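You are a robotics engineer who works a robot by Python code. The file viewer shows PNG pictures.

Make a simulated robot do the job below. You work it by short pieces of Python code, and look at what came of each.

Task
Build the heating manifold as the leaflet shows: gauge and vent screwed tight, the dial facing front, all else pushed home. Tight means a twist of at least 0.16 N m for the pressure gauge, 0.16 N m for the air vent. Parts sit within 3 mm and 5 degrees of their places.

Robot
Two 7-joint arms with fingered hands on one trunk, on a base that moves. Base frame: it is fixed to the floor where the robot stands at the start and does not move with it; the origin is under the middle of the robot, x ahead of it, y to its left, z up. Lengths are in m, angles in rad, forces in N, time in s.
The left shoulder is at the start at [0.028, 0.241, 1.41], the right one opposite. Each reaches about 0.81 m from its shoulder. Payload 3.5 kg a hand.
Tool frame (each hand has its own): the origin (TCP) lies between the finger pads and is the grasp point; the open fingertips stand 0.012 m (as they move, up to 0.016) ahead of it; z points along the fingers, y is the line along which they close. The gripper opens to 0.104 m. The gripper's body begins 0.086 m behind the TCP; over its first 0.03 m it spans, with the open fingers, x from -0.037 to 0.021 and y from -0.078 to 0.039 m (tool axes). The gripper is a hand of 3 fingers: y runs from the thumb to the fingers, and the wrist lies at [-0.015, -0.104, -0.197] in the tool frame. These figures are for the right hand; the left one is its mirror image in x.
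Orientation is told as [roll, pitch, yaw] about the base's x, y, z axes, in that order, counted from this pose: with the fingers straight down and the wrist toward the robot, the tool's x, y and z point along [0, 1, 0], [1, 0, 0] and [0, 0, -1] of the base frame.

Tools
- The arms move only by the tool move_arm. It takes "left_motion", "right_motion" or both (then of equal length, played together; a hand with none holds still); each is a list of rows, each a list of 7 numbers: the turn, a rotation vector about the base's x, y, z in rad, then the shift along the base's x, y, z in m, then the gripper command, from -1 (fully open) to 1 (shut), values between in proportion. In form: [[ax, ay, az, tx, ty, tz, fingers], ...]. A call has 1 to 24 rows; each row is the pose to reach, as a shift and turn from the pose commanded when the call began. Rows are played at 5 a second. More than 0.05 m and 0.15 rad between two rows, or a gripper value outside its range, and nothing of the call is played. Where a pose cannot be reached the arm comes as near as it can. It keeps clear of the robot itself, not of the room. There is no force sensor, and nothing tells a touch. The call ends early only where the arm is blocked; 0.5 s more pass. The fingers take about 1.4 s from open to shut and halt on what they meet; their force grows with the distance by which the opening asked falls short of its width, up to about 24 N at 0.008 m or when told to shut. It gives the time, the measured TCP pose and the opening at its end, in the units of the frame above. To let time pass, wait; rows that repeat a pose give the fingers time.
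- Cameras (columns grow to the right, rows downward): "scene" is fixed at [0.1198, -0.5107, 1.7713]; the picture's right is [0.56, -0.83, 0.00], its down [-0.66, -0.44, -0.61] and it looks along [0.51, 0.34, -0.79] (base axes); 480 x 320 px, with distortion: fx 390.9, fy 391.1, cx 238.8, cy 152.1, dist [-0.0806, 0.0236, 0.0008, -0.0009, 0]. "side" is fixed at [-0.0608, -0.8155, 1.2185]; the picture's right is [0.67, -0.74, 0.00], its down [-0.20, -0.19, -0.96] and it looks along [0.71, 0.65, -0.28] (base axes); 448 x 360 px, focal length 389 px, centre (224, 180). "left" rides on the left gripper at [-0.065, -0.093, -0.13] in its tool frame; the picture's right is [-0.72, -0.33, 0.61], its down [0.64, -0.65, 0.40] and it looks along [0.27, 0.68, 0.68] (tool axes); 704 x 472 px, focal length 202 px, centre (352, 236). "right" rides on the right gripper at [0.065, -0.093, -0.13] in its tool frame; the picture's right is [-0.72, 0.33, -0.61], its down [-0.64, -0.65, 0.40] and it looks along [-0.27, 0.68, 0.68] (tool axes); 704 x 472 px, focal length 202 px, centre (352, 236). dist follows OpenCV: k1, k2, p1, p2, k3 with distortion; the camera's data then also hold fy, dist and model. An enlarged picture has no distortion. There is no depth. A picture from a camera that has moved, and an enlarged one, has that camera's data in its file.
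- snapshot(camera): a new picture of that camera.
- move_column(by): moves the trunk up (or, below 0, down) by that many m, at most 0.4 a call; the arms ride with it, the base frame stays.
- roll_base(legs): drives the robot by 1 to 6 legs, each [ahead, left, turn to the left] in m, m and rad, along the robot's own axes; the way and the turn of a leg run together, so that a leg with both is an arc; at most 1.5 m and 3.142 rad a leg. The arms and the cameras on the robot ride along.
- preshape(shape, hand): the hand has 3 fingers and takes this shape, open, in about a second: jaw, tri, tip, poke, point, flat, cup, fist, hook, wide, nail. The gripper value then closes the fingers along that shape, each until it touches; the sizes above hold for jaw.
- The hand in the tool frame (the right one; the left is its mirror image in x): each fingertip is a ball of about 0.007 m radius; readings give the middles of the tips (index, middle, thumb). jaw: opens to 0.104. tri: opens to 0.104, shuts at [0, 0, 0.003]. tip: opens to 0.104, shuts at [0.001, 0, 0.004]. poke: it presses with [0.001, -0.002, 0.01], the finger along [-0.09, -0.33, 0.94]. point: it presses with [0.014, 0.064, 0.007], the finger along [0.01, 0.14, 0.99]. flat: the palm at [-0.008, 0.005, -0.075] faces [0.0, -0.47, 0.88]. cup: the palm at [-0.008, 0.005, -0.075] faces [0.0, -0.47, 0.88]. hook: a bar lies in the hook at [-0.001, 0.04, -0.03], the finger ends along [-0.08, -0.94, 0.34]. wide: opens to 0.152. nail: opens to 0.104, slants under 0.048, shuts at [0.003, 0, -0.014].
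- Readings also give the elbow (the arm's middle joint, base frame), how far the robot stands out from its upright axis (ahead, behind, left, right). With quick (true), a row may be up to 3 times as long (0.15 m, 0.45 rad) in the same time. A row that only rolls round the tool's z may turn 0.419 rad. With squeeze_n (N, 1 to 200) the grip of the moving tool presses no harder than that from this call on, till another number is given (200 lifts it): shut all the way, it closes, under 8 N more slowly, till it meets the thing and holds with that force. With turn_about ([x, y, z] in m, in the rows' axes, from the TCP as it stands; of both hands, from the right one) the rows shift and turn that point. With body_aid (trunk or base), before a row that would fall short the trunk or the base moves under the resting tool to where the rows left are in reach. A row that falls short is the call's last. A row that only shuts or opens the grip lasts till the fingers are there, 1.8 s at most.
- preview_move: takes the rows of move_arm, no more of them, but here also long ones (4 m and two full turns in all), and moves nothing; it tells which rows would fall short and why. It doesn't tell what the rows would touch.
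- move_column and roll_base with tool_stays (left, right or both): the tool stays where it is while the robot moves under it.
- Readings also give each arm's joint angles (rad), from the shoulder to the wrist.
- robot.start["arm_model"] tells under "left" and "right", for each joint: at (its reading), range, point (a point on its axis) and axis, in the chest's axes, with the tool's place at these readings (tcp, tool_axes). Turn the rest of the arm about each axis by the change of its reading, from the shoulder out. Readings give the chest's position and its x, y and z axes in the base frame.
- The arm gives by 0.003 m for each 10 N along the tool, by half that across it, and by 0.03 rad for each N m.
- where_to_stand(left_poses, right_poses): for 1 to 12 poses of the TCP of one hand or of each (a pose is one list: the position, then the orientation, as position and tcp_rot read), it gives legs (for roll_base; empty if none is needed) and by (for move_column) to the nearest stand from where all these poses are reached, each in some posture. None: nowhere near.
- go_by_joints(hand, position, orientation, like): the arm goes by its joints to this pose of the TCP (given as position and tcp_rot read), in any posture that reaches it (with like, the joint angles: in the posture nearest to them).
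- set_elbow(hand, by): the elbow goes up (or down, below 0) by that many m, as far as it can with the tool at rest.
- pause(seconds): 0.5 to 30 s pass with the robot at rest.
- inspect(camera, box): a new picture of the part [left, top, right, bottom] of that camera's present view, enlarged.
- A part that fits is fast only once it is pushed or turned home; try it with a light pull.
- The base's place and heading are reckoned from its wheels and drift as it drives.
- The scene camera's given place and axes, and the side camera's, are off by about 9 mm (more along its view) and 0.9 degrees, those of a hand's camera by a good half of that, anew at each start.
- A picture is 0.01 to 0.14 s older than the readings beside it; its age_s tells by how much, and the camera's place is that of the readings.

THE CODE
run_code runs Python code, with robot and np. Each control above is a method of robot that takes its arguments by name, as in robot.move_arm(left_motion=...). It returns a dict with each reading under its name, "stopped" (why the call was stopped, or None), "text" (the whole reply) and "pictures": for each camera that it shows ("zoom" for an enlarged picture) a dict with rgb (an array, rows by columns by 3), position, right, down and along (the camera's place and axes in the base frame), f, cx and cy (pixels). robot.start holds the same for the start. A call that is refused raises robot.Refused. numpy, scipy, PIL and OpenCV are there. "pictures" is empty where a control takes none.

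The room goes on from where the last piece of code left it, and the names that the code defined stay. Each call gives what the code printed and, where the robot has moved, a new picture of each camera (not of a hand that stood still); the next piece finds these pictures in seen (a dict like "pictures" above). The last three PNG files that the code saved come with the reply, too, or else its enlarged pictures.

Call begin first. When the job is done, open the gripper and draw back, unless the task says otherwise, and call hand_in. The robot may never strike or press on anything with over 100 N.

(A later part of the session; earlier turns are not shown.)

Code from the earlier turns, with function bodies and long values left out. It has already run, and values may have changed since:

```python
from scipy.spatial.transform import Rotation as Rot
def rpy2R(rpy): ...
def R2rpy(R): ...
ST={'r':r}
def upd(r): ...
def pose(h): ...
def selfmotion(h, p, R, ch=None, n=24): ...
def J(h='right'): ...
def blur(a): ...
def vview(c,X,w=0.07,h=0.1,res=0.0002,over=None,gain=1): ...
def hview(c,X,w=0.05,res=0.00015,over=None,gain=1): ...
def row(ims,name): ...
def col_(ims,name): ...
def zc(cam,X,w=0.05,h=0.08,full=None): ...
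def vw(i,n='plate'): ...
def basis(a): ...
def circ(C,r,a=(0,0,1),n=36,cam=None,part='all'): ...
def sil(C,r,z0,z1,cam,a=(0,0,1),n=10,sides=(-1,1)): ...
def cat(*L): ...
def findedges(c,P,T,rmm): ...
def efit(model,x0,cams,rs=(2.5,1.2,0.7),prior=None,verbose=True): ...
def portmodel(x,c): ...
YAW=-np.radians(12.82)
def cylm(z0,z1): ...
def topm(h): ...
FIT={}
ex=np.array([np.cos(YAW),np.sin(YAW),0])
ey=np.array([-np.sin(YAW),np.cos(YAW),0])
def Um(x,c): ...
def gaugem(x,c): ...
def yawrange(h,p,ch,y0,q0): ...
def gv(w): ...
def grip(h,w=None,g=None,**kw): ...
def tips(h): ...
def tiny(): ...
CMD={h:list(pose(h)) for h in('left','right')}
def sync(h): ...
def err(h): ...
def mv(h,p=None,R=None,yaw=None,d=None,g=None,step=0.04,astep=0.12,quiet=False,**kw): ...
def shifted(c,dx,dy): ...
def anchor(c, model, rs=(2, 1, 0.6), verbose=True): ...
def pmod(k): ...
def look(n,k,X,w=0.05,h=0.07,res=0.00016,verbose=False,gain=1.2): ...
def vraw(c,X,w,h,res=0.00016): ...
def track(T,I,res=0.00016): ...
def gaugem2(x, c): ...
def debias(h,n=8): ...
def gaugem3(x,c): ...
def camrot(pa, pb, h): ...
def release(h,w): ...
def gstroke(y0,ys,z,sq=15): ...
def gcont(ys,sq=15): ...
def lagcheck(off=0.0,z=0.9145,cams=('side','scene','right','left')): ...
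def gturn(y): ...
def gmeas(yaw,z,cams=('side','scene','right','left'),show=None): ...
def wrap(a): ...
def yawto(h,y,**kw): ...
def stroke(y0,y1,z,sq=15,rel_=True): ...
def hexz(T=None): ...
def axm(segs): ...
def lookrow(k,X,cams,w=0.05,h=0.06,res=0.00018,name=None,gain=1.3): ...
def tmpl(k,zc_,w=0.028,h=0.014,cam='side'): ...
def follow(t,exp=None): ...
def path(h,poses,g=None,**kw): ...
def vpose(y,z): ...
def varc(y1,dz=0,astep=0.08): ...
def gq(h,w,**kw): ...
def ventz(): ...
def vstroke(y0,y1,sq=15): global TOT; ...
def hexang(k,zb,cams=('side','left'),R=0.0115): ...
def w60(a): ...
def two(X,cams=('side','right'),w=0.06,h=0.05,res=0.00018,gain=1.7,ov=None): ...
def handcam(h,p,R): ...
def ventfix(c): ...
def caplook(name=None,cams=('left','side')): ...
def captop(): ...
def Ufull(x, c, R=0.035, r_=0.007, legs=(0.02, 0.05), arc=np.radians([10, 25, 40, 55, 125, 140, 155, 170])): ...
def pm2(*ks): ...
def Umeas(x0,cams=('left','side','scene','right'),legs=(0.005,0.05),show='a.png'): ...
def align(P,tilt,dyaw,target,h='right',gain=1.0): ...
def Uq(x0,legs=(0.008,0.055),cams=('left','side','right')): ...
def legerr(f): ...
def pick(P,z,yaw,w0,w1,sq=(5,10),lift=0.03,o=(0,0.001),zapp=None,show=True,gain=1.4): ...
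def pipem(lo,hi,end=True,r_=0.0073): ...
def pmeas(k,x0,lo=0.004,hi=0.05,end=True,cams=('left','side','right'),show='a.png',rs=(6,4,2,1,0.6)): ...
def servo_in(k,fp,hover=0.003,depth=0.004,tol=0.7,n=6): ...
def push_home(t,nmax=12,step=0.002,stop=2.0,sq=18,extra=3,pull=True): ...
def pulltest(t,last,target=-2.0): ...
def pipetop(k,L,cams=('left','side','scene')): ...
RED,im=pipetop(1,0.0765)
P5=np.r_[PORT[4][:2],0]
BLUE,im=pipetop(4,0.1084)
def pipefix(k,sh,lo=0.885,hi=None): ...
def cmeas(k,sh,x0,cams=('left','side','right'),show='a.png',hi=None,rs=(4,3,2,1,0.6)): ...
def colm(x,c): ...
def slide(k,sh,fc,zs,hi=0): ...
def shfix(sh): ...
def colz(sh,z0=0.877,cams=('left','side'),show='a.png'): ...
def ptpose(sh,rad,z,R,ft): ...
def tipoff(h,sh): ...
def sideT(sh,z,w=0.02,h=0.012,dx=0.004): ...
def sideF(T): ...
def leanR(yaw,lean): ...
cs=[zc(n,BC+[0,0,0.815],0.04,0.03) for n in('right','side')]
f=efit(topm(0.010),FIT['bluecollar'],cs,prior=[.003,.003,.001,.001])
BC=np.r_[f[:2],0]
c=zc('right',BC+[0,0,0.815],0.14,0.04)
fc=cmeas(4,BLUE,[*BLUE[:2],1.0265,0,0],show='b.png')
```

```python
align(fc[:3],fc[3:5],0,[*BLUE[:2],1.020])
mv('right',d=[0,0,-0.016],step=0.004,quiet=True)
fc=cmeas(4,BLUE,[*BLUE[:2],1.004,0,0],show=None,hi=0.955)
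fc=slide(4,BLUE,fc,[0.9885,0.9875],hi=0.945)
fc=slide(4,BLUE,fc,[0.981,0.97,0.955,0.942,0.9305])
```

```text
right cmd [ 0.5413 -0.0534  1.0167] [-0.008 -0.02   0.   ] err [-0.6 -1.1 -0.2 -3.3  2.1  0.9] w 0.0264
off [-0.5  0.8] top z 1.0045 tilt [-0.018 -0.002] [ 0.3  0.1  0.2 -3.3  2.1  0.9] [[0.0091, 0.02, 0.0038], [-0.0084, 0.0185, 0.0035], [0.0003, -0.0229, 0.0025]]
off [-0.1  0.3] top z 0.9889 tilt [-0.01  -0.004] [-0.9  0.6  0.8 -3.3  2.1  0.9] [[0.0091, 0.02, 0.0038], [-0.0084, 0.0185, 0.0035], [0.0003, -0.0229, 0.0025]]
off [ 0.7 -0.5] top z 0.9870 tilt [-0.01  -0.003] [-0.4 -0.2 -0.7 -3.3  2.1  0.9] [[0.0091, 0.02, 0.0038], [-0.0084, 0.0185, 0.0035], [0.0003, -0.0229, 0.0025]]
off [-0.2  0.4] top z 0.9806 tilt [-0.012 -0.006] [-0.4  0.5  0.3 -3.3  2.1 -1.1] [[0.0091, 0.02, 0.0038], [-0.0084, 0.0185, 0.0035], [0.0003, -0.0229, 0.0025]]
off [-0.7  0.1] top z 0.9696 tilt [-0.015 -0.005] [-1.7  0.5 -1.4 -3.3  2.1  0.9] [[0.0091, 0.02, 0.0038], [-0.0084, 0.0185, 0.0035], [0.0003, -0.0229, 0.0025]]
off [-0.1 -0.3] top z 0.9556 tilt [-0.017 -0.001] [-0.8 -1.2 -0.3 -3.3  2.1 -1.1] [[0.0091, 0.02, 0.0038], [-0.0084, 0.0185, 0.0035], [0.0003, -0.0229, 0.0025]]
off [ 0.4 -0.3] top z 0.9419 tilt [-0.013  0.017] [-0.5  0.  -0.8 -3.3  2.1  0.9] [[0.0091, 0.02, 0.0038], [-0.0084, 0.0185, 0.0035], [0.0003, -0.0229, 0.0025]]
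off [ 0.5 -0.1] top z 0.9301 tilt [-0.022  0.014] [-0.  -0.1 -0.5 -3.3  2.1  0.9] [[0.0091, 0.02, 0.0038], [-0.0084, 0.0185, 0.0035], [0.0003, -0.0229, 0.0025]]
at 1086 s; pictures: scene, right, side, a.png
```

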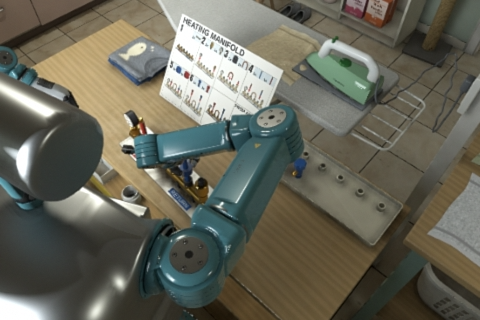

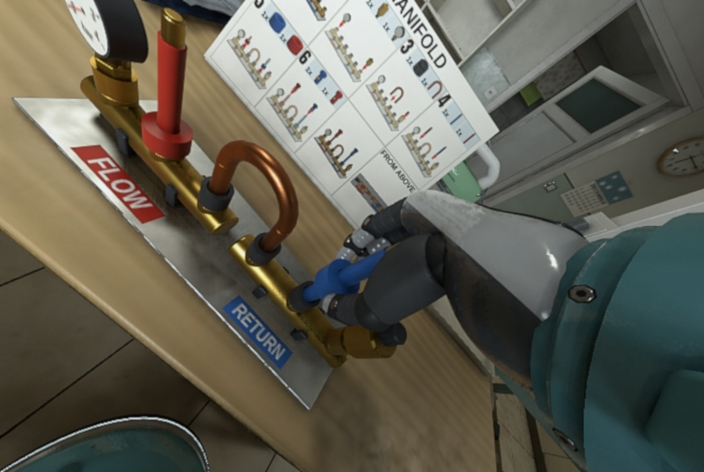

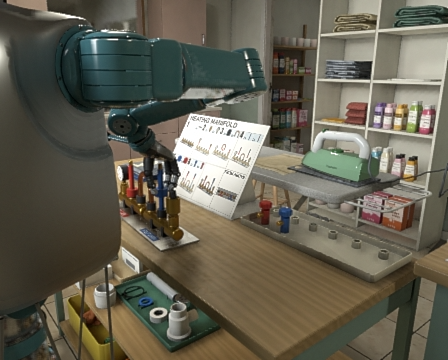

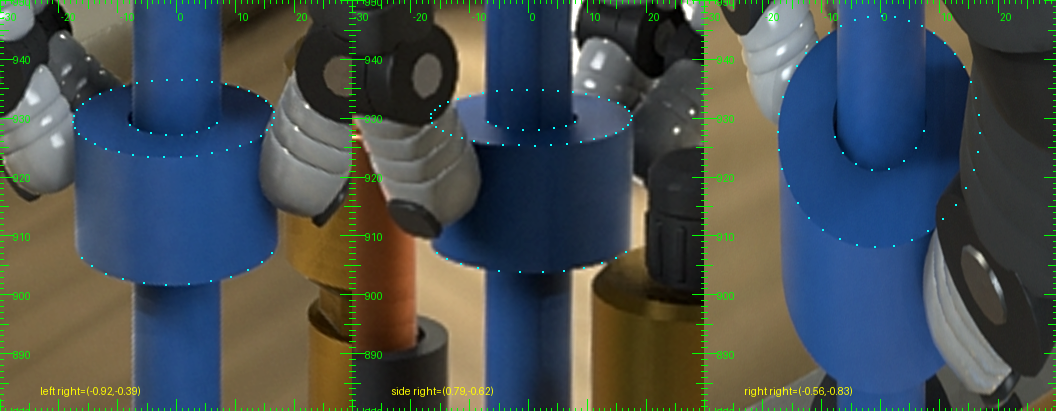

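```python
grip('right',0.046);upd(robot.pause(seconds=0.6))
mv('right',d=[0,0,0.115],step=0.015)
mv('right',[0.66,-0.20,1.04],yaw=0.5,step=0.03);mv('right',[0.64,-0.27,0.97],yaw=1.25);J()
f,im=colz(BLUE,z0=0.878,cams=('left','side','right'))
```

```text
right grip 0.0458 [[0.0079, 0.0296, 0.0042], [-0.0077, 0.0302, 0.0037], [0.001, -0.0312, 0.0029]] [0.5417, -0.0538, 0.9266] [-0.011, -0.018, 0.001] [] None
right cmd [ 0.5417 -0.0537  1.0421] [-0.008 -0.02   0.   ] err [ 1.   1.2 -0.7 -3.3  2.1 -1.1] w 0.046
right cmd [ 0.66 -0.2   1.04] [0.  0.  0.5] err [-0.6  0.1  0.5  1.8 -1.3  0. ] w 0.046
right cmd [ 0.64 -0.27  0.97] [0.   0.   1.25] err [ 0.6  0.7 -1.4  7.  -1.3 -3. ] w 0.046
[1.719, 1.326, -1.817, 1.946, 1.78, -0.763, -0.461] [0.4347, -0.5752, 1.2232] [0.1627, -0.1092, 1.2266]
collar off [-0.1  0. ] top z 0.8769 tilt [0.001 0.   ]
at 1094 s; pictures: scene, right, side, a.png
```

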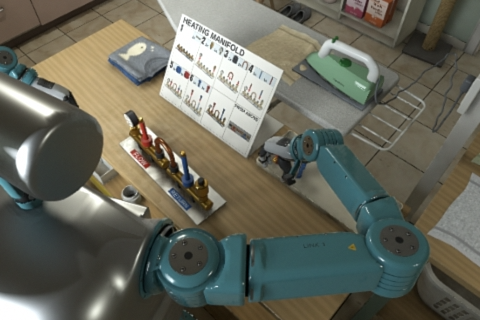

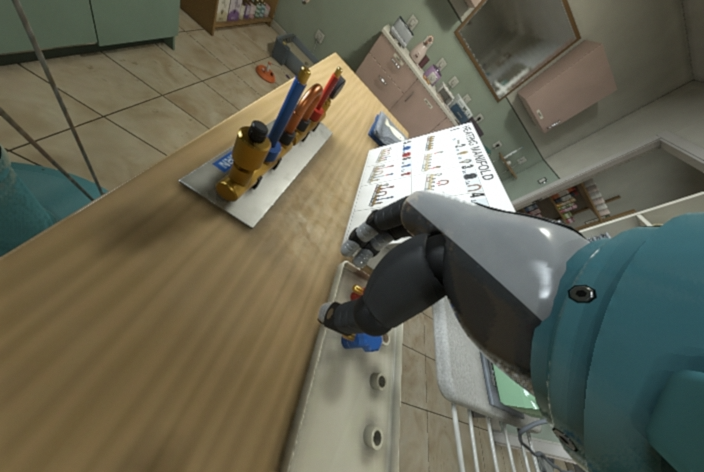

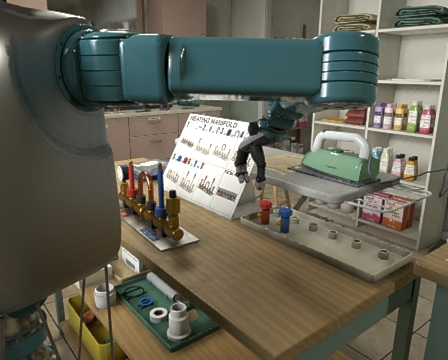

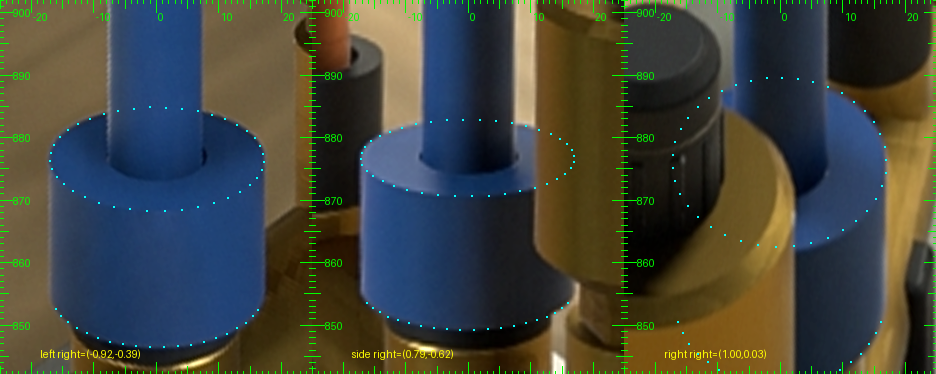

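```python
RLn=leanR(YAW-np.pi/2,0.95)
mv('left',[0.48,0.27,0.97],rpy2R([0.3,0,-1.4]),step=0.03,astep=0.1);J('left')
mv('left',[0.50,0.20,0.94],RLn,g=gv(0.048),step=0.03,astep=0.1);J('left')
def pinchpose(sh,z=0.867): return np.r_[sh[:2],z]-RLn@np.array([0,0,0.0035])
mv('left',pinchpose(BLUE)-ex*0.065+[0,0,0.035],step=0.025);J('left')
mv('left',pinchpose(BLUE)-ex*0.028+[0,0,0.012],step=0.012);J('left')
T_=tips('left');print(((T_-np.r_[BLUE[:2],0])@np.array([ex,ey,[0,0,1]]).T))
X=np.r_[BLUE[:2],0.89]
row([vview(zc(n,X,0.12,0.12),X,0.14,0.12,0.0003,gain=1.3,over=tips('left')) for n in('left','side','scene')],'a.png')
```

```text
left cmd [0.48 0.27 0.97] [ 0.3  0.  -1.4] err [ 0.5 -1.7 -0.7  4.9  0.9  2. ] w 0.0217
[1.758, 1.208, -1.873, 1.848, 2.103, -0.852, -1.438] [0.1546, 0.4277, 1.2274] [0.1625, -0.109, 1.2266]
left cmd [0.5  0.2  0.94] [ 0.95   0.    -1.795] err [ 1.  -0.4 -0.8  2.2  0.5  5.5] w 0.0468
[1.234, 1.25, -1.593, 1.951, 2.463, -0.48, -2.58] [0.1332, 0.4229, 1.1691] [0.1625, -0.1091, 1.2266]
left cmd [ 0.4737 -0.0371  0.904 ] [ 0.95   0.    -1.795] err [-0.8 -1.1 -2.4  2.2  0.5  7.5] w 0.0466
[1.738, 0.391, -2.442, 2.234, 2.513, 0.653, -2.248] [0.3544, 0.3051, 1.2126] [0.1629, -0.109, 1.2226]
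left cmd [ 0.5097 -0.0454  0.881 ] [ 0.95   0.    -1.795] err [ 1.4 -0.8  0.4  0.2  1.   7.5] w 0.0466
[1.674, 0.347, -2.388, 2.056, 2.463, 0.553, -2.176] [0.3623, 0.2913, 1.1976] [0.1631, -0.1092, 1.2226]
[[-0.0263 -0.0313  0.8799]
 [-0.0628  0.0026  0.9159]
 [-0.0272  0.0314  0.8802]]
at 1101 s; pictures: scene, left, side, a.png
```

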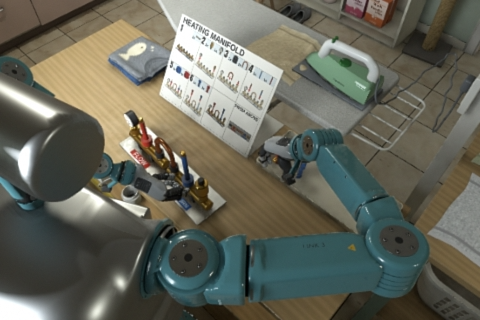

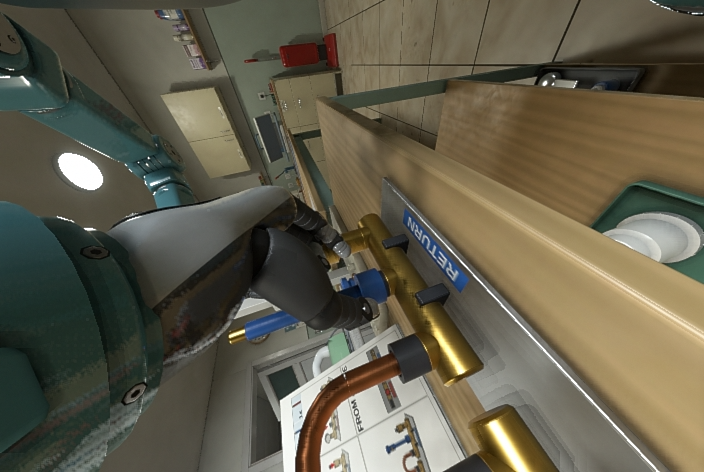

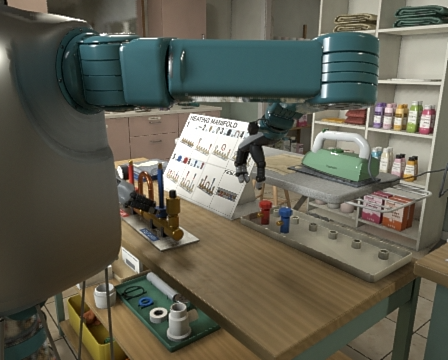

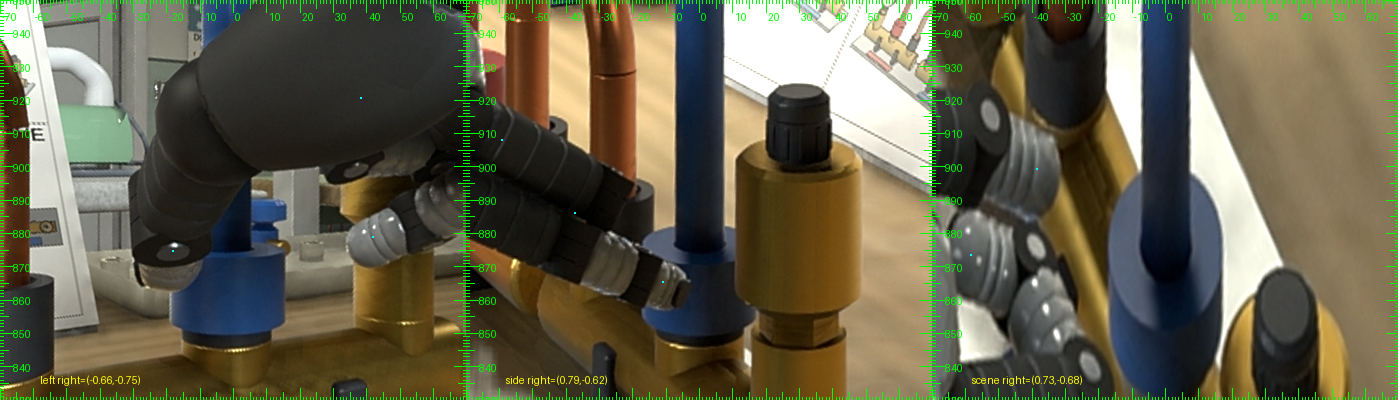

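```python
print(pose('left'), pose('right'))
print(CMD)
print(FIT.keys())
```

```text
(array([ 0.5111, -0.0462,  0.8814]), array([[ 0.5689, -0.2145,  0.7939],
       [-0.125 , -0.9767, -0.1744],
       [ 0.8128, -0.    , -0.5825]])) (array([ 0.6395, -0.2684,  0.969 ]), array([[-0.948 ,  0.3182,  0.0044],
       [ 0.3182,  0.948 ,  0.0069],
       [-0.002 ,  0.008 , -1.    ]]))
{'left': [array([ 0.5097, -0.0454,  0.881 ]), array([[ 0.5672, -0.2219,  0.7931],
       [-0.1291, -0.9751, -0.1805],
       [ 0.8134,  0.    , -0.5817]])], 'right': [array([ 0.64, -0.27,  0.97]), array([[-0.949 ,  0.3153,  0.    ],
       [ 0.3153,  0.949 ,  0.    ],
       [ 0.    ,  0.    , -1.    ]])]}
dict_keys(['vent', 'redpipe', 'bluepipe', 'redvalve', 'bluevalve', 'cap', 'redcollar', 'bluecollar', 'U', 'gauge'])
at 1101 s; pictures: none, as the robot has not moved
```

```python
print(pinchpose(BLUE), CMD['left'][0], tips('left'))
mv('left',pinchpose(BLUE)+[0,0,0.004]-ex*0.008,step=0.008)
print(tips('left'),err('left'))
X=np.r_[BLUE[:2],0.872]
row([vview(zc(n,X,0.07,0.07),X,0.1,0.08,0.0002,gain=1.3) for n in ('left','side','scene')],'a.png')
```

```text
[ 0.537  -0.0516  0.869 ] [ 0.5097 -0.0454  0.881 ] [[ 0.5072 -0.0769  0.8799]
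 [ 0.4792 -0.0357  0.9159]
 [ 0.5202 -0.0155  0.8802]]
left cmd [ 0.5292 -0.0498  0.873 ] [ 0.95   0.    -1.795] err [ 1.  -0.  -1.4 -0.8  1.2  6.5] w 0.0466
[[ 0.5263 -0.0805  0.8702]
 [ 0.4983 -0.0392  0.9061]
 [ 0.5394 -0.0192  0.8704]] [ 0.9679 -0.0061 -1.4359 -0.7571  1.1945  6.547 ]
at 1102 s; pictures: scene, left, side, a.png
```

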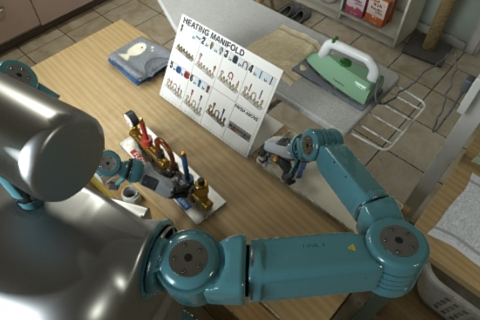

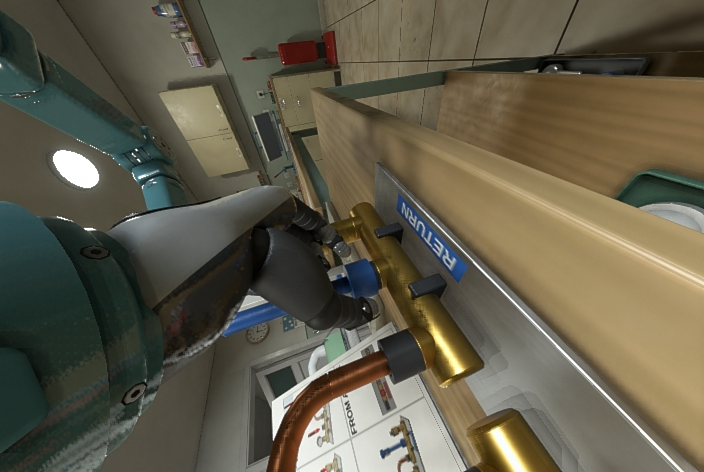

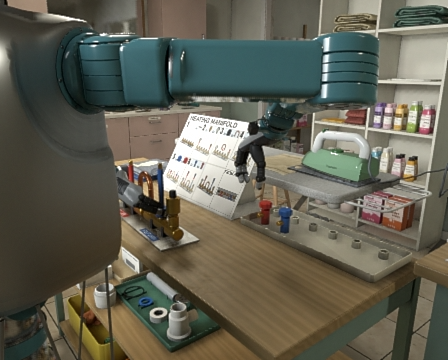

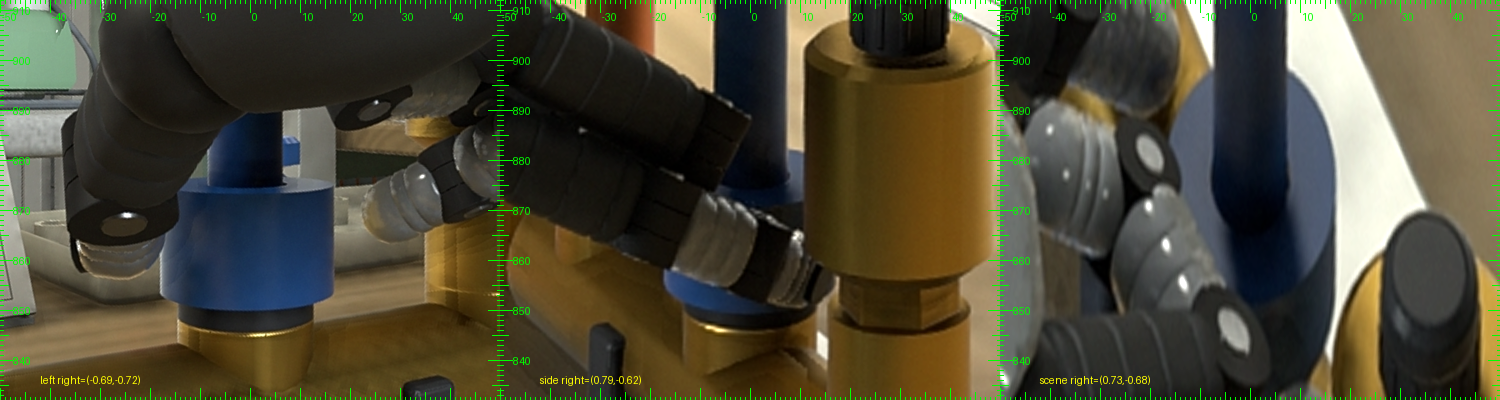

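```python
mv('left',pinchpose(BLUE)+[0,0,0.001]-np.array([0.001,0,0]),step=0.004)
f0,im0=colz(BLUE,show=None)
gq('left',0.038,squeeze_n=4);print(ST['r']['left_grip_width'])
gq('left',0.030,squeeze_n=4);upd(robot.pause(seconds=0.5));print(ST['r']['left_grip_width'],tips('left'),err('left'))
X=np.r_[BLUE[:2],0.872]
row([vview(zc(n,X,0.07,0.07),X,0.1,0.08,0.0002,gain=1.3) for n in ('left','side','scene')],'a.png')
```

```text
left cmd [ 0.536  -0.0516  0.87  ] [ 0.95   0.    -1.795] err [ 2.1  0.1 -1.5 -1.2 -0.8  7.5] w 0.0466
collar off [1.  0.3] top z 0.8760 tilt [-0.007 -0.029]
0.0388
0.0344 [[ 0.5356 -0.0747  0.8671]
 [ 0.5004 -0.0385  0.908 ]
 [ 0.5453 -0.0296  0.8672]] [ 2.0673  0.269  -1.3359 -1.1941 -0.7577  7.548 ]
at 1106 s; pictures: scene, left, side, a.png
```

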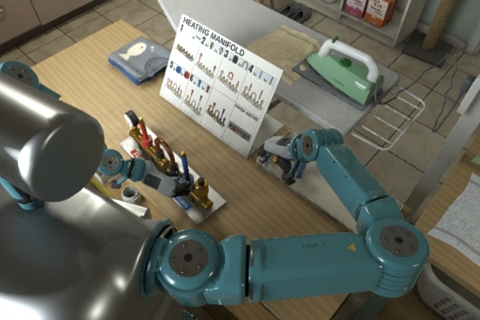

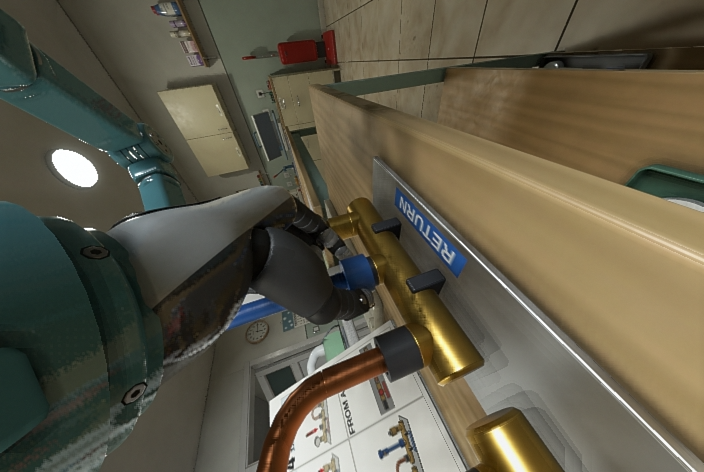

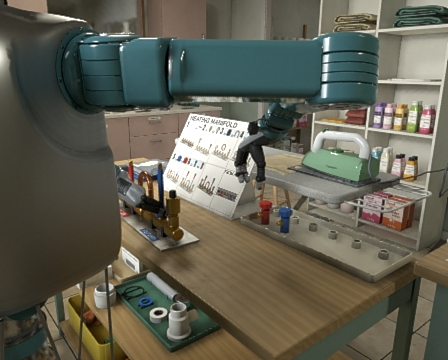

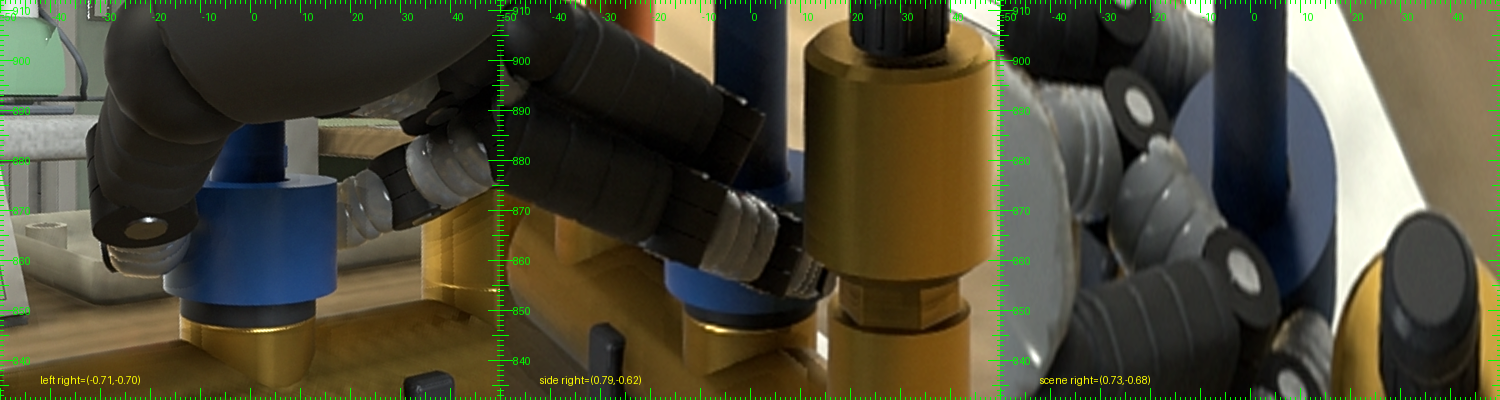

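```python
def cgap(sh,cams=('left','side')):
    out=[];ims=[]
    for n in cams:
        X=np.r_[sh[:2],0.856];c=zc(n,X,0.03,0.035)
        m=lambda x,c: cat(circ([x[0],x[1],x[2]],0.0171,cam=c,part='near',n=50),circ([x[0],x[1],x[3]],0.0135,cam=c,part='near',n=50),sil([x[0],x[1],0],0.0135,0.843,0.849,c,n=6))
        f=efit(m,[*sh[:2],0.856,0.851],[c],rs=(2,1.2,0.6),prior=[.001,.001,.002,.002],verbose=False)
        out.append((f[2]-f[3])*1000);ims.append(vview(c,X,0.05,0.04,0.00016,over=m(f,c)[0],gain=1.3))
    print('   gap mm',np.round(out,2),'err',err('left').round(1),'w',ST['r']['left_grip_width']);return row(ims,None)
I=[cgap(BLUE)]
grip('left',g=1.0,squeeze_n=8);grip('left',g=1.0,squeeze_n=15)
I.append(cgap(BLUE))
for i in range(3):
    mv('left',d=[0,0,-0.0012],step=0.0006,quiet=True);im=cgap(BLUE)
I.append(im);col_(I,'a.png');print(tips('left'))
```

```text
gap mm [5.09 4.56] err [ 2.1  0.3 -1.3 -1.2 -0.8  7.5] w 0.0344
left grip 0.0312 [[-0.0006, 0.0225, 0.004], [0.009, -0.0016, -0.0579], [0.0002, -0.0227, 0.0028]] [0.5378, -0.0514, 0.8689] [0.951, -0.001, -1.787] [] None
left grip 0.0305 [[-0.0005, 0.0213, 0.0039], [0.009, -0.0016, -0.0579], [0.0, -0.0221, 0.0029]] [0.5378, -0.0512, 0.8687] [0.948, -0.002, -1.787] [] None
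   gap mm [5.41 4.97] err [ 1.8  0.4 -1.3 -1.5  2.4  7.5] w 0.0305
   gap mm [5.09 4.63] err [ 1.7  0.2 -0.8  0.2  1.   7.5] w 0.0301
   gap mm [2.92 4.63] err [ 0.1  0.2 -0.3 -2.4 -1.5  8.5] w 0.0301
   gap mm [2.85 4.6 ] err [ 0.1  0.2  0.8 -0.4 -2.   8.5] w 0.0301
[[ 0.5344 -0.0728  0.8645]
 [ 0.4955 -0.0409  0.9081]
 [ 0.5438 -0.0298  0.866 ]]
at 1109 s; pictures: scene, left, side, a.png
```

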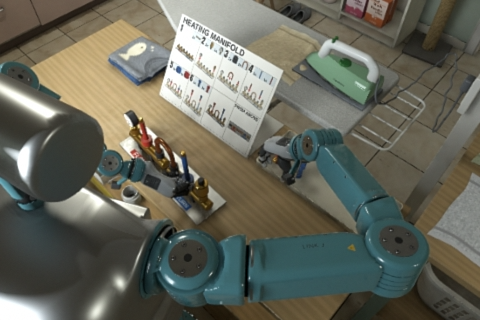

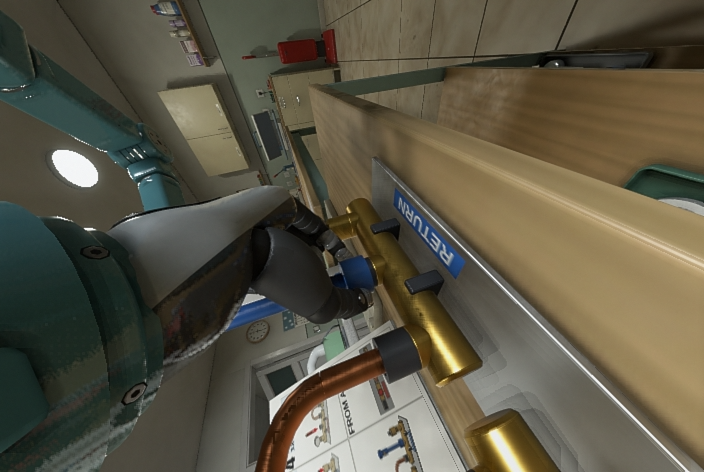

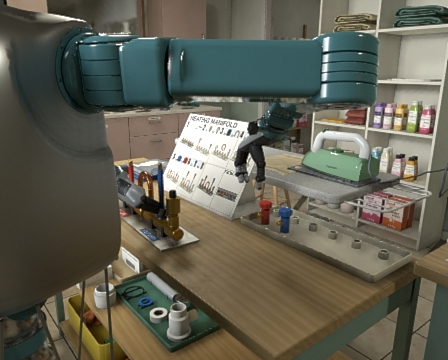

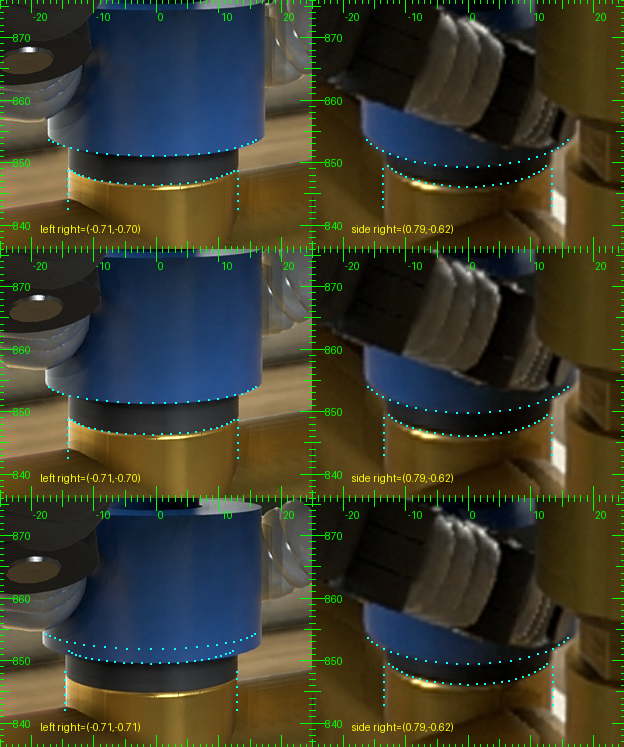

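```python
def cgap(sh,cams=('left','side')):
    out=[];ims=[]
    for n in cams:
        X=np.r_[sh[:2],0.856];c=zc(n,X,0.03,0.035)
        c=anchor(c,lambda cc: cat(circ([*sh[:2],0.8497],0.0135,cam=cc,part='near',n=50),sil([*sh[:2],0],0.0135,0.843,0.849,cc,n=6)),rs=(2.2,1.2,0.6),verbose=False)
        m=lambda x,c: cat(circ([x[0],x[1],x[2]],0.0171,cam=c,part='near',n=50),circ([x[0],x[1],x[3]],0.0135,cam=c,part='near',n=50),sil([x[0],x[1],0],0.0135,0.843,0.849,c,n=6))
        f=efit(m,[*sh[:2],0.8550,0.8497],[c],rs=(1.8,1.2,0.6),prior=[.001,.001,.002,.002],verbose=False)
        out.append((f[2]-f[3])*1000);ims.append(vview(c,X,0.05,0.04,0.00016,over=m(f,c)[0],gain=1.3))
    print('   gap mm',np.round(out,2),'err',err('left').round(1),'w',ST['r']['left_grip_width']);return row(ims,None)
for i in range(2):
    mv('left',d=[0,0,-0.001],step=0.0005,quiet=True);im=cgap(BLUE)
I=[im];print(tips('left'))
for i in range(5):
    mv('left',d=[0,0,0.0015],step=0.00075,quiet=True);im=cgap(BLUE)
I.append(im);col_(I,'a.png');print(tips('left'))
```

```text
gap mm [5.11 4.64] err [ 0.2 -0.3  1.7 -0.4 -2.  10.5] w 0.0301
   gap mm [5.12 4.62] err [ 0.1 -0.1  2.6 -0.1 -5.1  9.5] w 0.0301
[[ 0.5344 -0.0731  0.8643]
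 [ 0.4953 -0.0412  0.9078]
 [ 0.5438 -0.03    0.8658]]
   gap mm [5.11 4.64] err [-0.  -0.   1.3 -2.4 -1.5  9.5] w 0.0302
   gap mm [5.15 4.79] err [-0.2  0.2  0.2 -1.2 -0.8  8.5] w 0.0301
   gap mm [5.18 4.92] err [-0.5 -0.  -0.8  0.  -0.   6.5] w 0.03
   gap mm [5.16 4.93] err [-0.1  0.3 -1.1  1.6  2.7  7.5] w 0.0299
   gap mm [5.17 4.94] err [ 0.1  1.3 -2.2  2.1  4.7  7.6] w 0.0297
[[ 0.5343 -0.0717  0.867 ]
 [ 0.4957 -0.0398  0.9109]
 [ 0.543  -0.0295  0.8666]]
at 1113 s; pictures: scene, side, a.png
```

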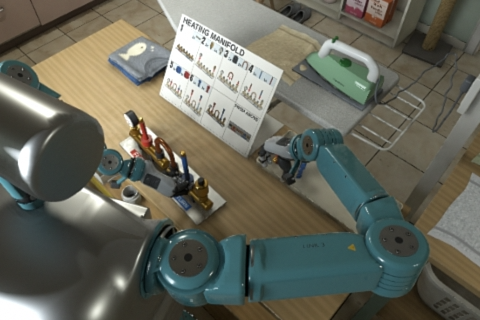

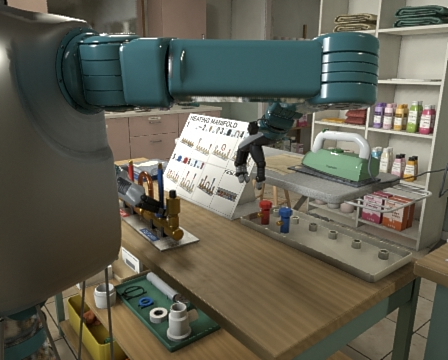

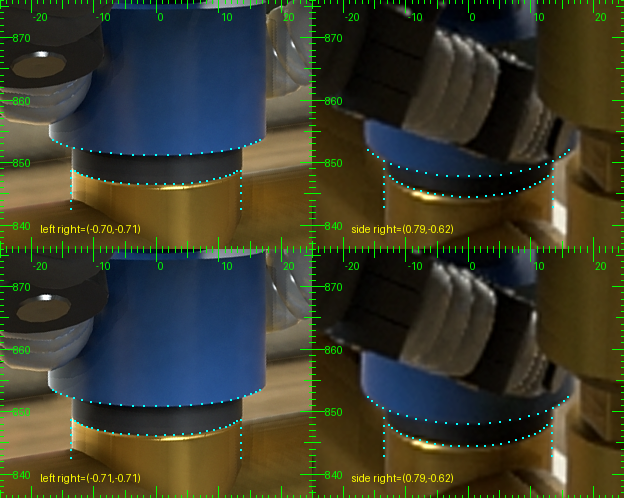

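```python
for i in range(2):
    mv('left',d=[0,0,0.0012],step=0.0006,quiet=True);im=cgap(BLUE)
print(tips('left'),CMD['left'][0]);row([im],'a.png')
```

```text
gap mm [5.18 4.94] err [ 0.2  1.2 -3.1  2.1  4.7  6.6] w 0.0297
   gap mm [5.93 6.34] err [-0.4  0.7 -0.9  2.9 -0.7  7.5] w 0.0293
[[ 0.5338 -0.0723  0.8707]
 [ 0.495  -0.0405  0.9144]
 [ 0.5425 -0.0301  0.8703]] [ 0.536  -0.0516  0.8743]
at 1114 s; pictures: scene, left, side, a.png
```

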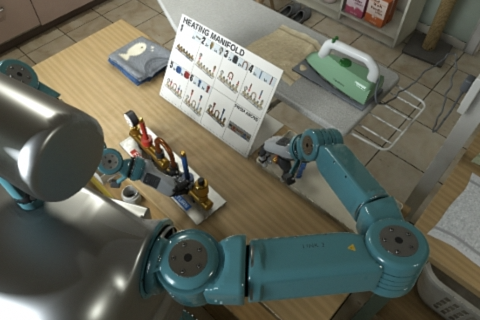

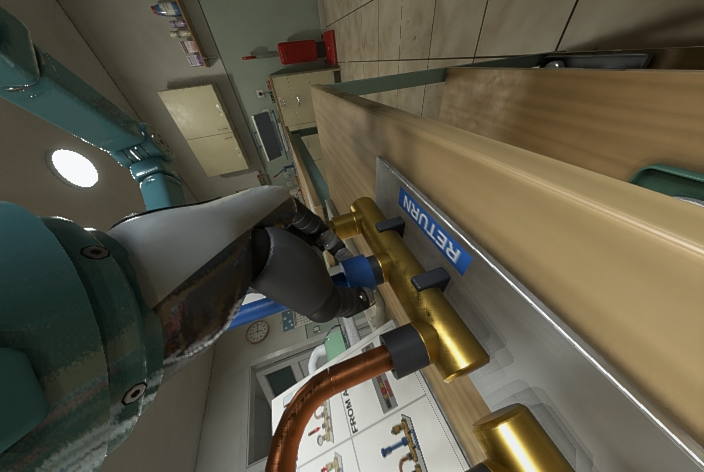

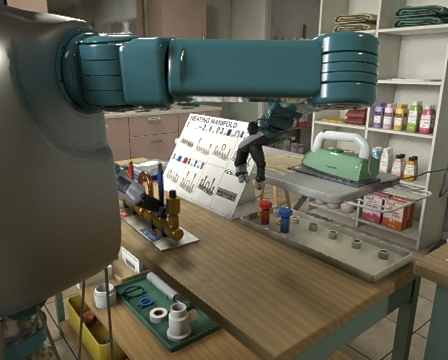

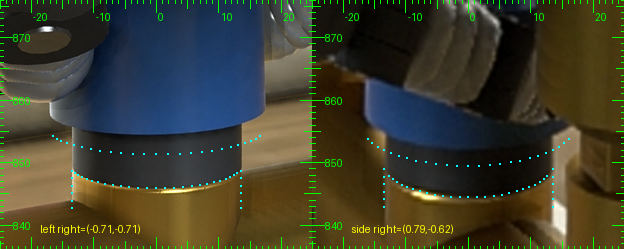

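```python
for i in range(7):
    mv('left',d=[0,0,-0.0015],step=0.00075,quiet=True);im=cgap(BLUE)
    if err('left')[2]>2.4: break
I=[im];print(tips('left'),CMD['left'][0])
col_(I,'a.png')
```

```text
gap mm [6.33 5.93] err [ 1.6 -0.1 -0.2  1.  -0.2  7.5] w 0.0304
   gap mm [7.61 7.08] err [-0.  -0.2 -0.3  1.  -0.2  7.5] w 0.0305
   gap mm [5.97 5.52] err [ 0.5 -0.3 -0.4  1.  -0.2  7.5] w 0.0305
   gap mm [5.26 4.61] err [ 0.1  0.5 -0.3  1.  -0.2  7.5] w 0.0301
   gap mm [5.23 4.61] err [-0.2  0.5  0.7 -3.1 -0.3  6.5] w 0.0297
   gap mm [5.16 4.61] err [-0.4  2.   2.4 -2.6 -2.5  6.6] w 0.03
   gap mm [5.13 4.62] err [-0.4  1.8  3.8 -2.6 -2.5  6.6] w 0.0301
[[ 0.5338 -0.0712  0.865 ]
 [ 0.495  -0.0391  0.9085]
 [ 0.5424 -0.0294  0.8687]] [ 0.536  -0.0516  0.8638]
at 1118 s; pictures: scene, left, side, a.png
```

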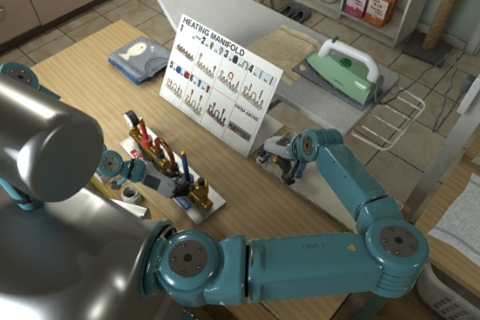

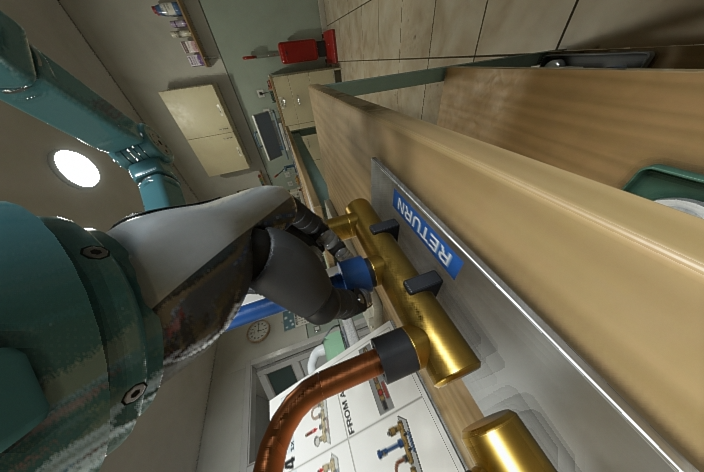

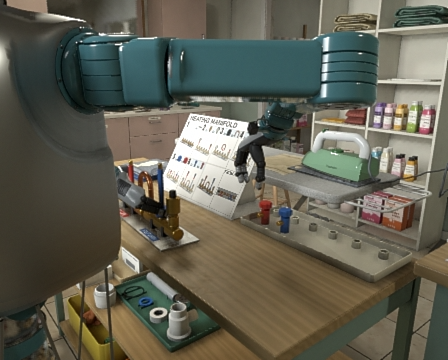

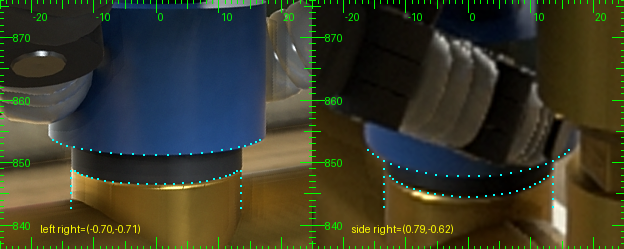

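```python
for i in range(7):
    ez=err('left')[2];d=min(0.002,max(0.0008,(ez+1.6)/1000*0.6))
    mv('left',d=[0,0,d],step=0.001,quiet=True);im=cgap(BLUE)
    if err('left')[2]<-1.5: break
print(tips('left'),CMD['left'][0])
row([im],'a.png')
```

```text
gap mm [5.13 4.58] err [-0.  -1.1  2.1 -0.  -0.   7.5] w 0.03
   gap mm [5.09 4.59] err [ 0.2 -1.3  0.5  2.  -0.4  7.5] w 0.0301
   gap mm [5.11 4.57] err [ 0.5  0.2 -1.3 -1.   0.2  5.5] w 0.0301
   gap mm [5.12 4.58] err [ 0.4  0.2 -2.  -1.   0.2  5.5] w 0.0301
[[ 0.5346 -0.0728  0.8652]
 [ 0.4959 -0.0407  0.9089]
 [ 0.5437 -0.0302  0.8662]] [ 0.536  -0.0516  0.8699]
at 1120 s; pictures: scene, side, a.png
```

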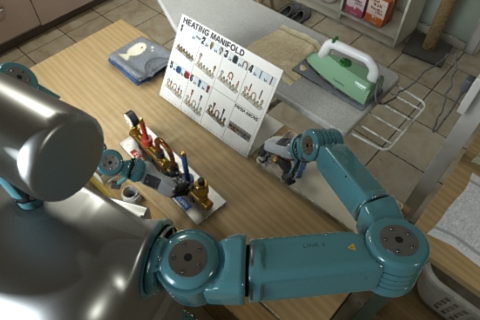

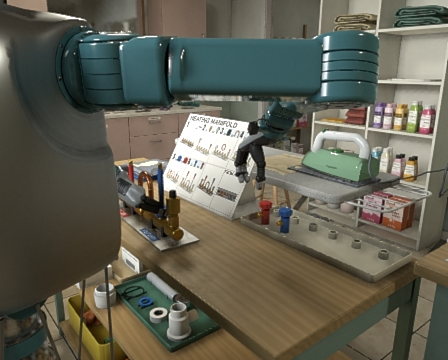

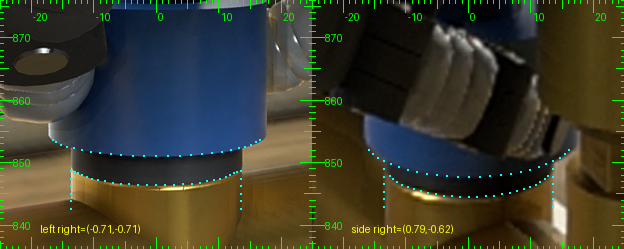

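```python
mv('left',d=[0,0,-0.0035],step=0.001);cgap(BLUE)
gq('left',0.040,squeeze_n=6);gq('left',0.047,squeeze_n=6);print(ST['r']['left_grip_width'])
mv('left',pinchpose(BLUE)+[0,0,0.004]-ex*0.008,step=0.004)
mv('left',pinchpose(BLUE)+[0,0,0.014]-ex*0.04,step=0.01)
im=cgap(BLUE);row([im],'a.png')
print(tips('left'))
```

```text
left cmd [ 0.536  -0.0516  0.8664] [ 0.95   0.    -1.795] err [-0.9 -0.   2.2  0.3 -3.1  8.5] w 0.0301
   gap mm [5.07 4.58] err [-0.9 -0.   2.2  0.3 -3.1  8.5] w 0.0301
0.0468
left cmd [ 0.5292 -0.0498  0.873 ] [ 0.95   0.    -1.795] err [ 0.6  0.7 -2.   0.2  1.   6.5] w 0.0464
left cmd [ 0.498  -0.0427  0.883 ] [ 0.95   0.    -1.795] err [ 1.6 -0.   1.   0.2  1.   6.5] w 0.0466
   gap mm [5.09 4.57] err [ 1.6 -0.   1.   0.2  1.   6.5] w 0.0466
[[ 0.4957 -0.0723  0.8824]
 [ 0.4678 -0.0315  0.9192]
 [ 0.5092 -0.0118  0.8823]]
at 1126 s; pictures: scene, left, side, a.png
```

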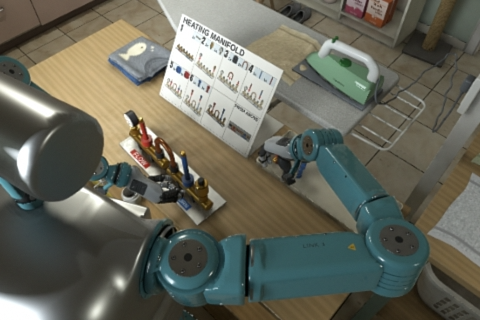

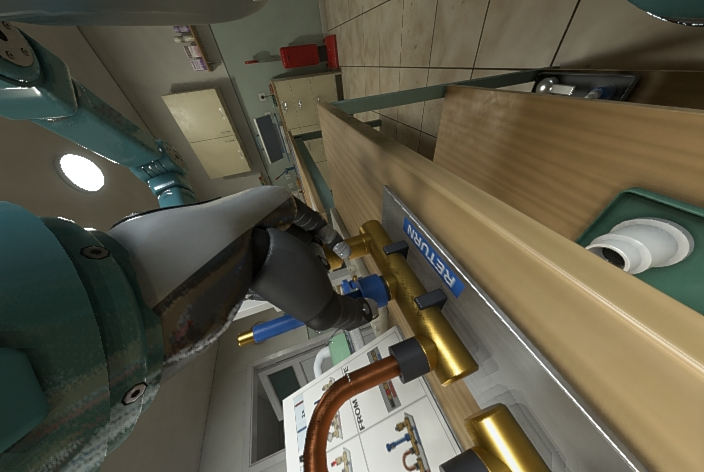

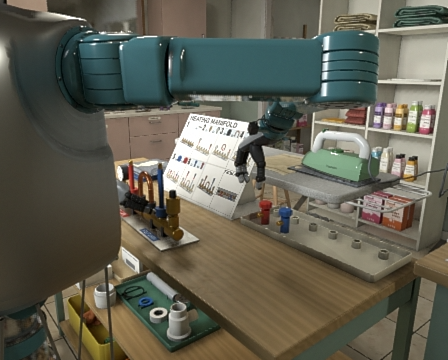

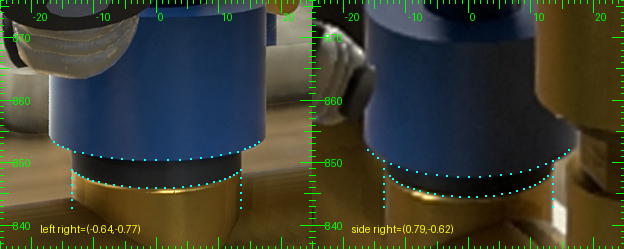

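```python
mv('left',pinchpose(BLUE)+[0,0,0.02]-ex*0.045,step=0.01)
mv('left',pinchpose(RED)+[0,0,0.02]-ex*0.045,step=0.025)
mv('left',pinchpose(RED)+[0,0,0.012]-ex*0.028,step=0.01)
print(tips('left'))
X=np.r_[RED[:2],0.89]
row([vview(zc(n,X,0.09,0.1),X,0.12,0.11,0.00025,gain=1.3) for n in ('left','side','scene')],'a.png')
```

```text
left cmd [ 0.4932 -0.0416  0.889 ] [ 0.95   0.    -1.795] err [ 0.5 -0.7 -0.8  0.2  1.   7.5] w 0.0466
left cmd [0.5374 0.1537 0.889 ] [ 0.95   0.    -1.795] err [ 0.3 -0.4 -0.5 -1.   0.2  3.5] w 0.0466
left cmd [0.554  0.1499 0.881 ] [ 0.95   0.    -1.795] err [ 0.3 -0.2 -0.5 -1.   0.2  3.5] w 0.0466
[[0.5503 0.1202 0.8789]
 [0.5225 0.1611 0.9156]
 [0.564  0.1805 0.8788]]
at 1129 s; pictures: scene, left, side, a.png
```

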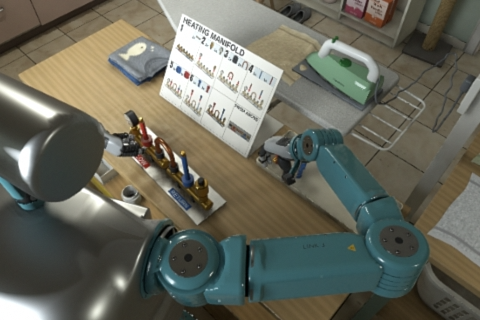

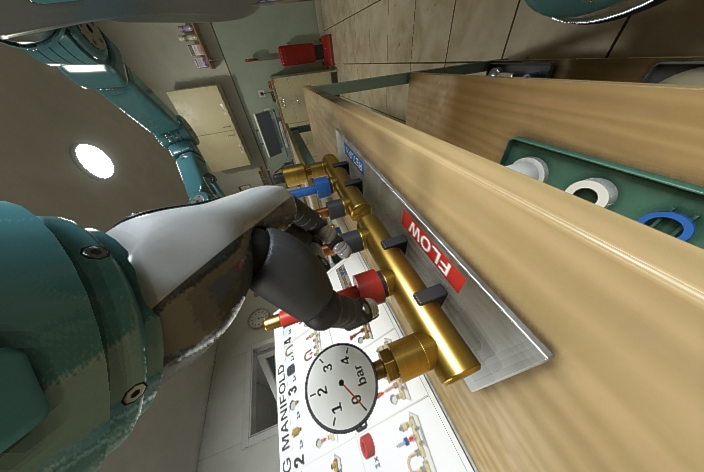

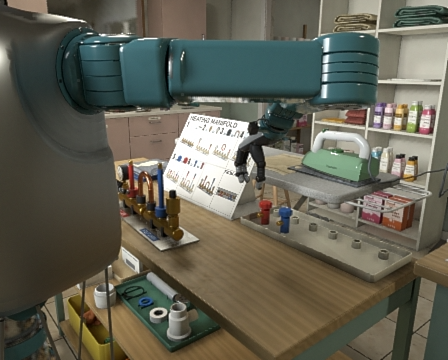

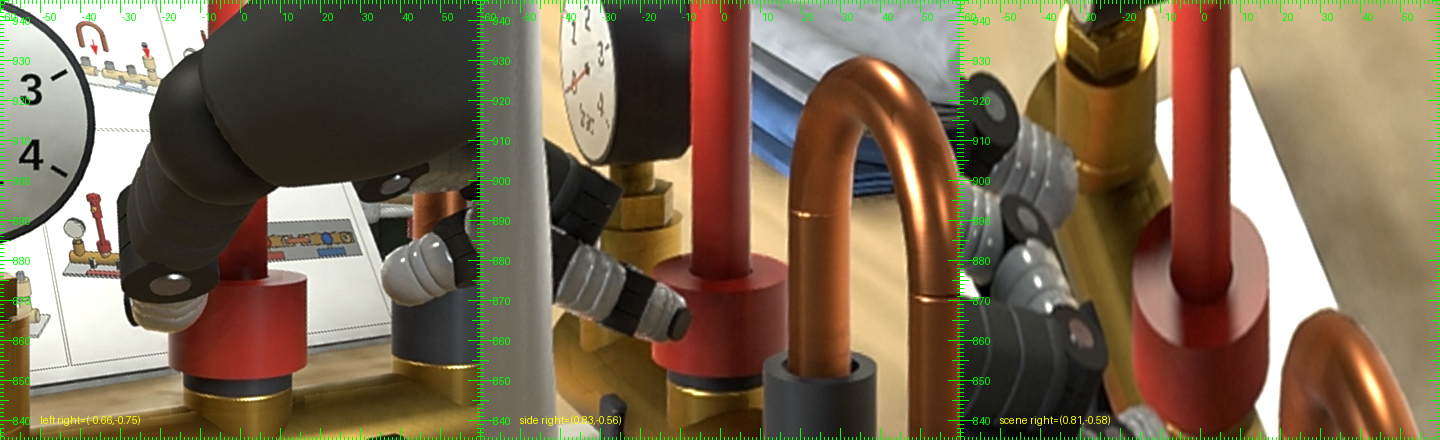

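```python
mv('left',pinchpose(RED)+[0,0,0.004]-ex*0.008,step=0.006)
mv('left',pinchpose(RED)+[0,0,0.001],step=0.004)
I=[cgap(RED)]
gq('left',0.038,squeeze_n=4)
gq('left',0.030,squeeze_n=4);upd(robot.pause(seconds=0.5));print(ST['r']['left_grip_width'],tips('left'),err('left'))
I.append(cgap(RED))
X=np.r_[RED[:2],0.88]
col_(I+[row([vview(zc(n,X,0.09,0.1),X,0.12,0.09,0.00025,gain=1.3) for n in ('left','scene')],None)],'a.png')
```

```text
left cmd [0.5735 0.1455 0.873 ] [ 0.95   0.    -1.795] err [ 0.4 -0.7 -0.2  1.6  2.7  4.5] w 0.0466
left cmd [0.5813 0.1437 0.87  ] [ 0.95   0.    -1.795] err [-0.8 -0.6 -2.   2.  -0.4  4.5] w 0.0466
   gap mm [5.18 4.71] err [-0.8 -0.6 -2.   2.  -0.4  4.5] w 0.0466
0.0347 [[0.5778 0.1202 0.8663]
 [0.543  0.1548 0.9071]
 [0.588  0.1656 0.8663]] [-0.7766 -0.1056 -2.0359  1.9516 -0.4374  6.5475]
   gap mm [5.19 4.73] err [-0.8 -0.1 -2.   2.  -0.4  6.5] w 0.0347
at 1134 s; pictures: scene, left, side, a.png
```

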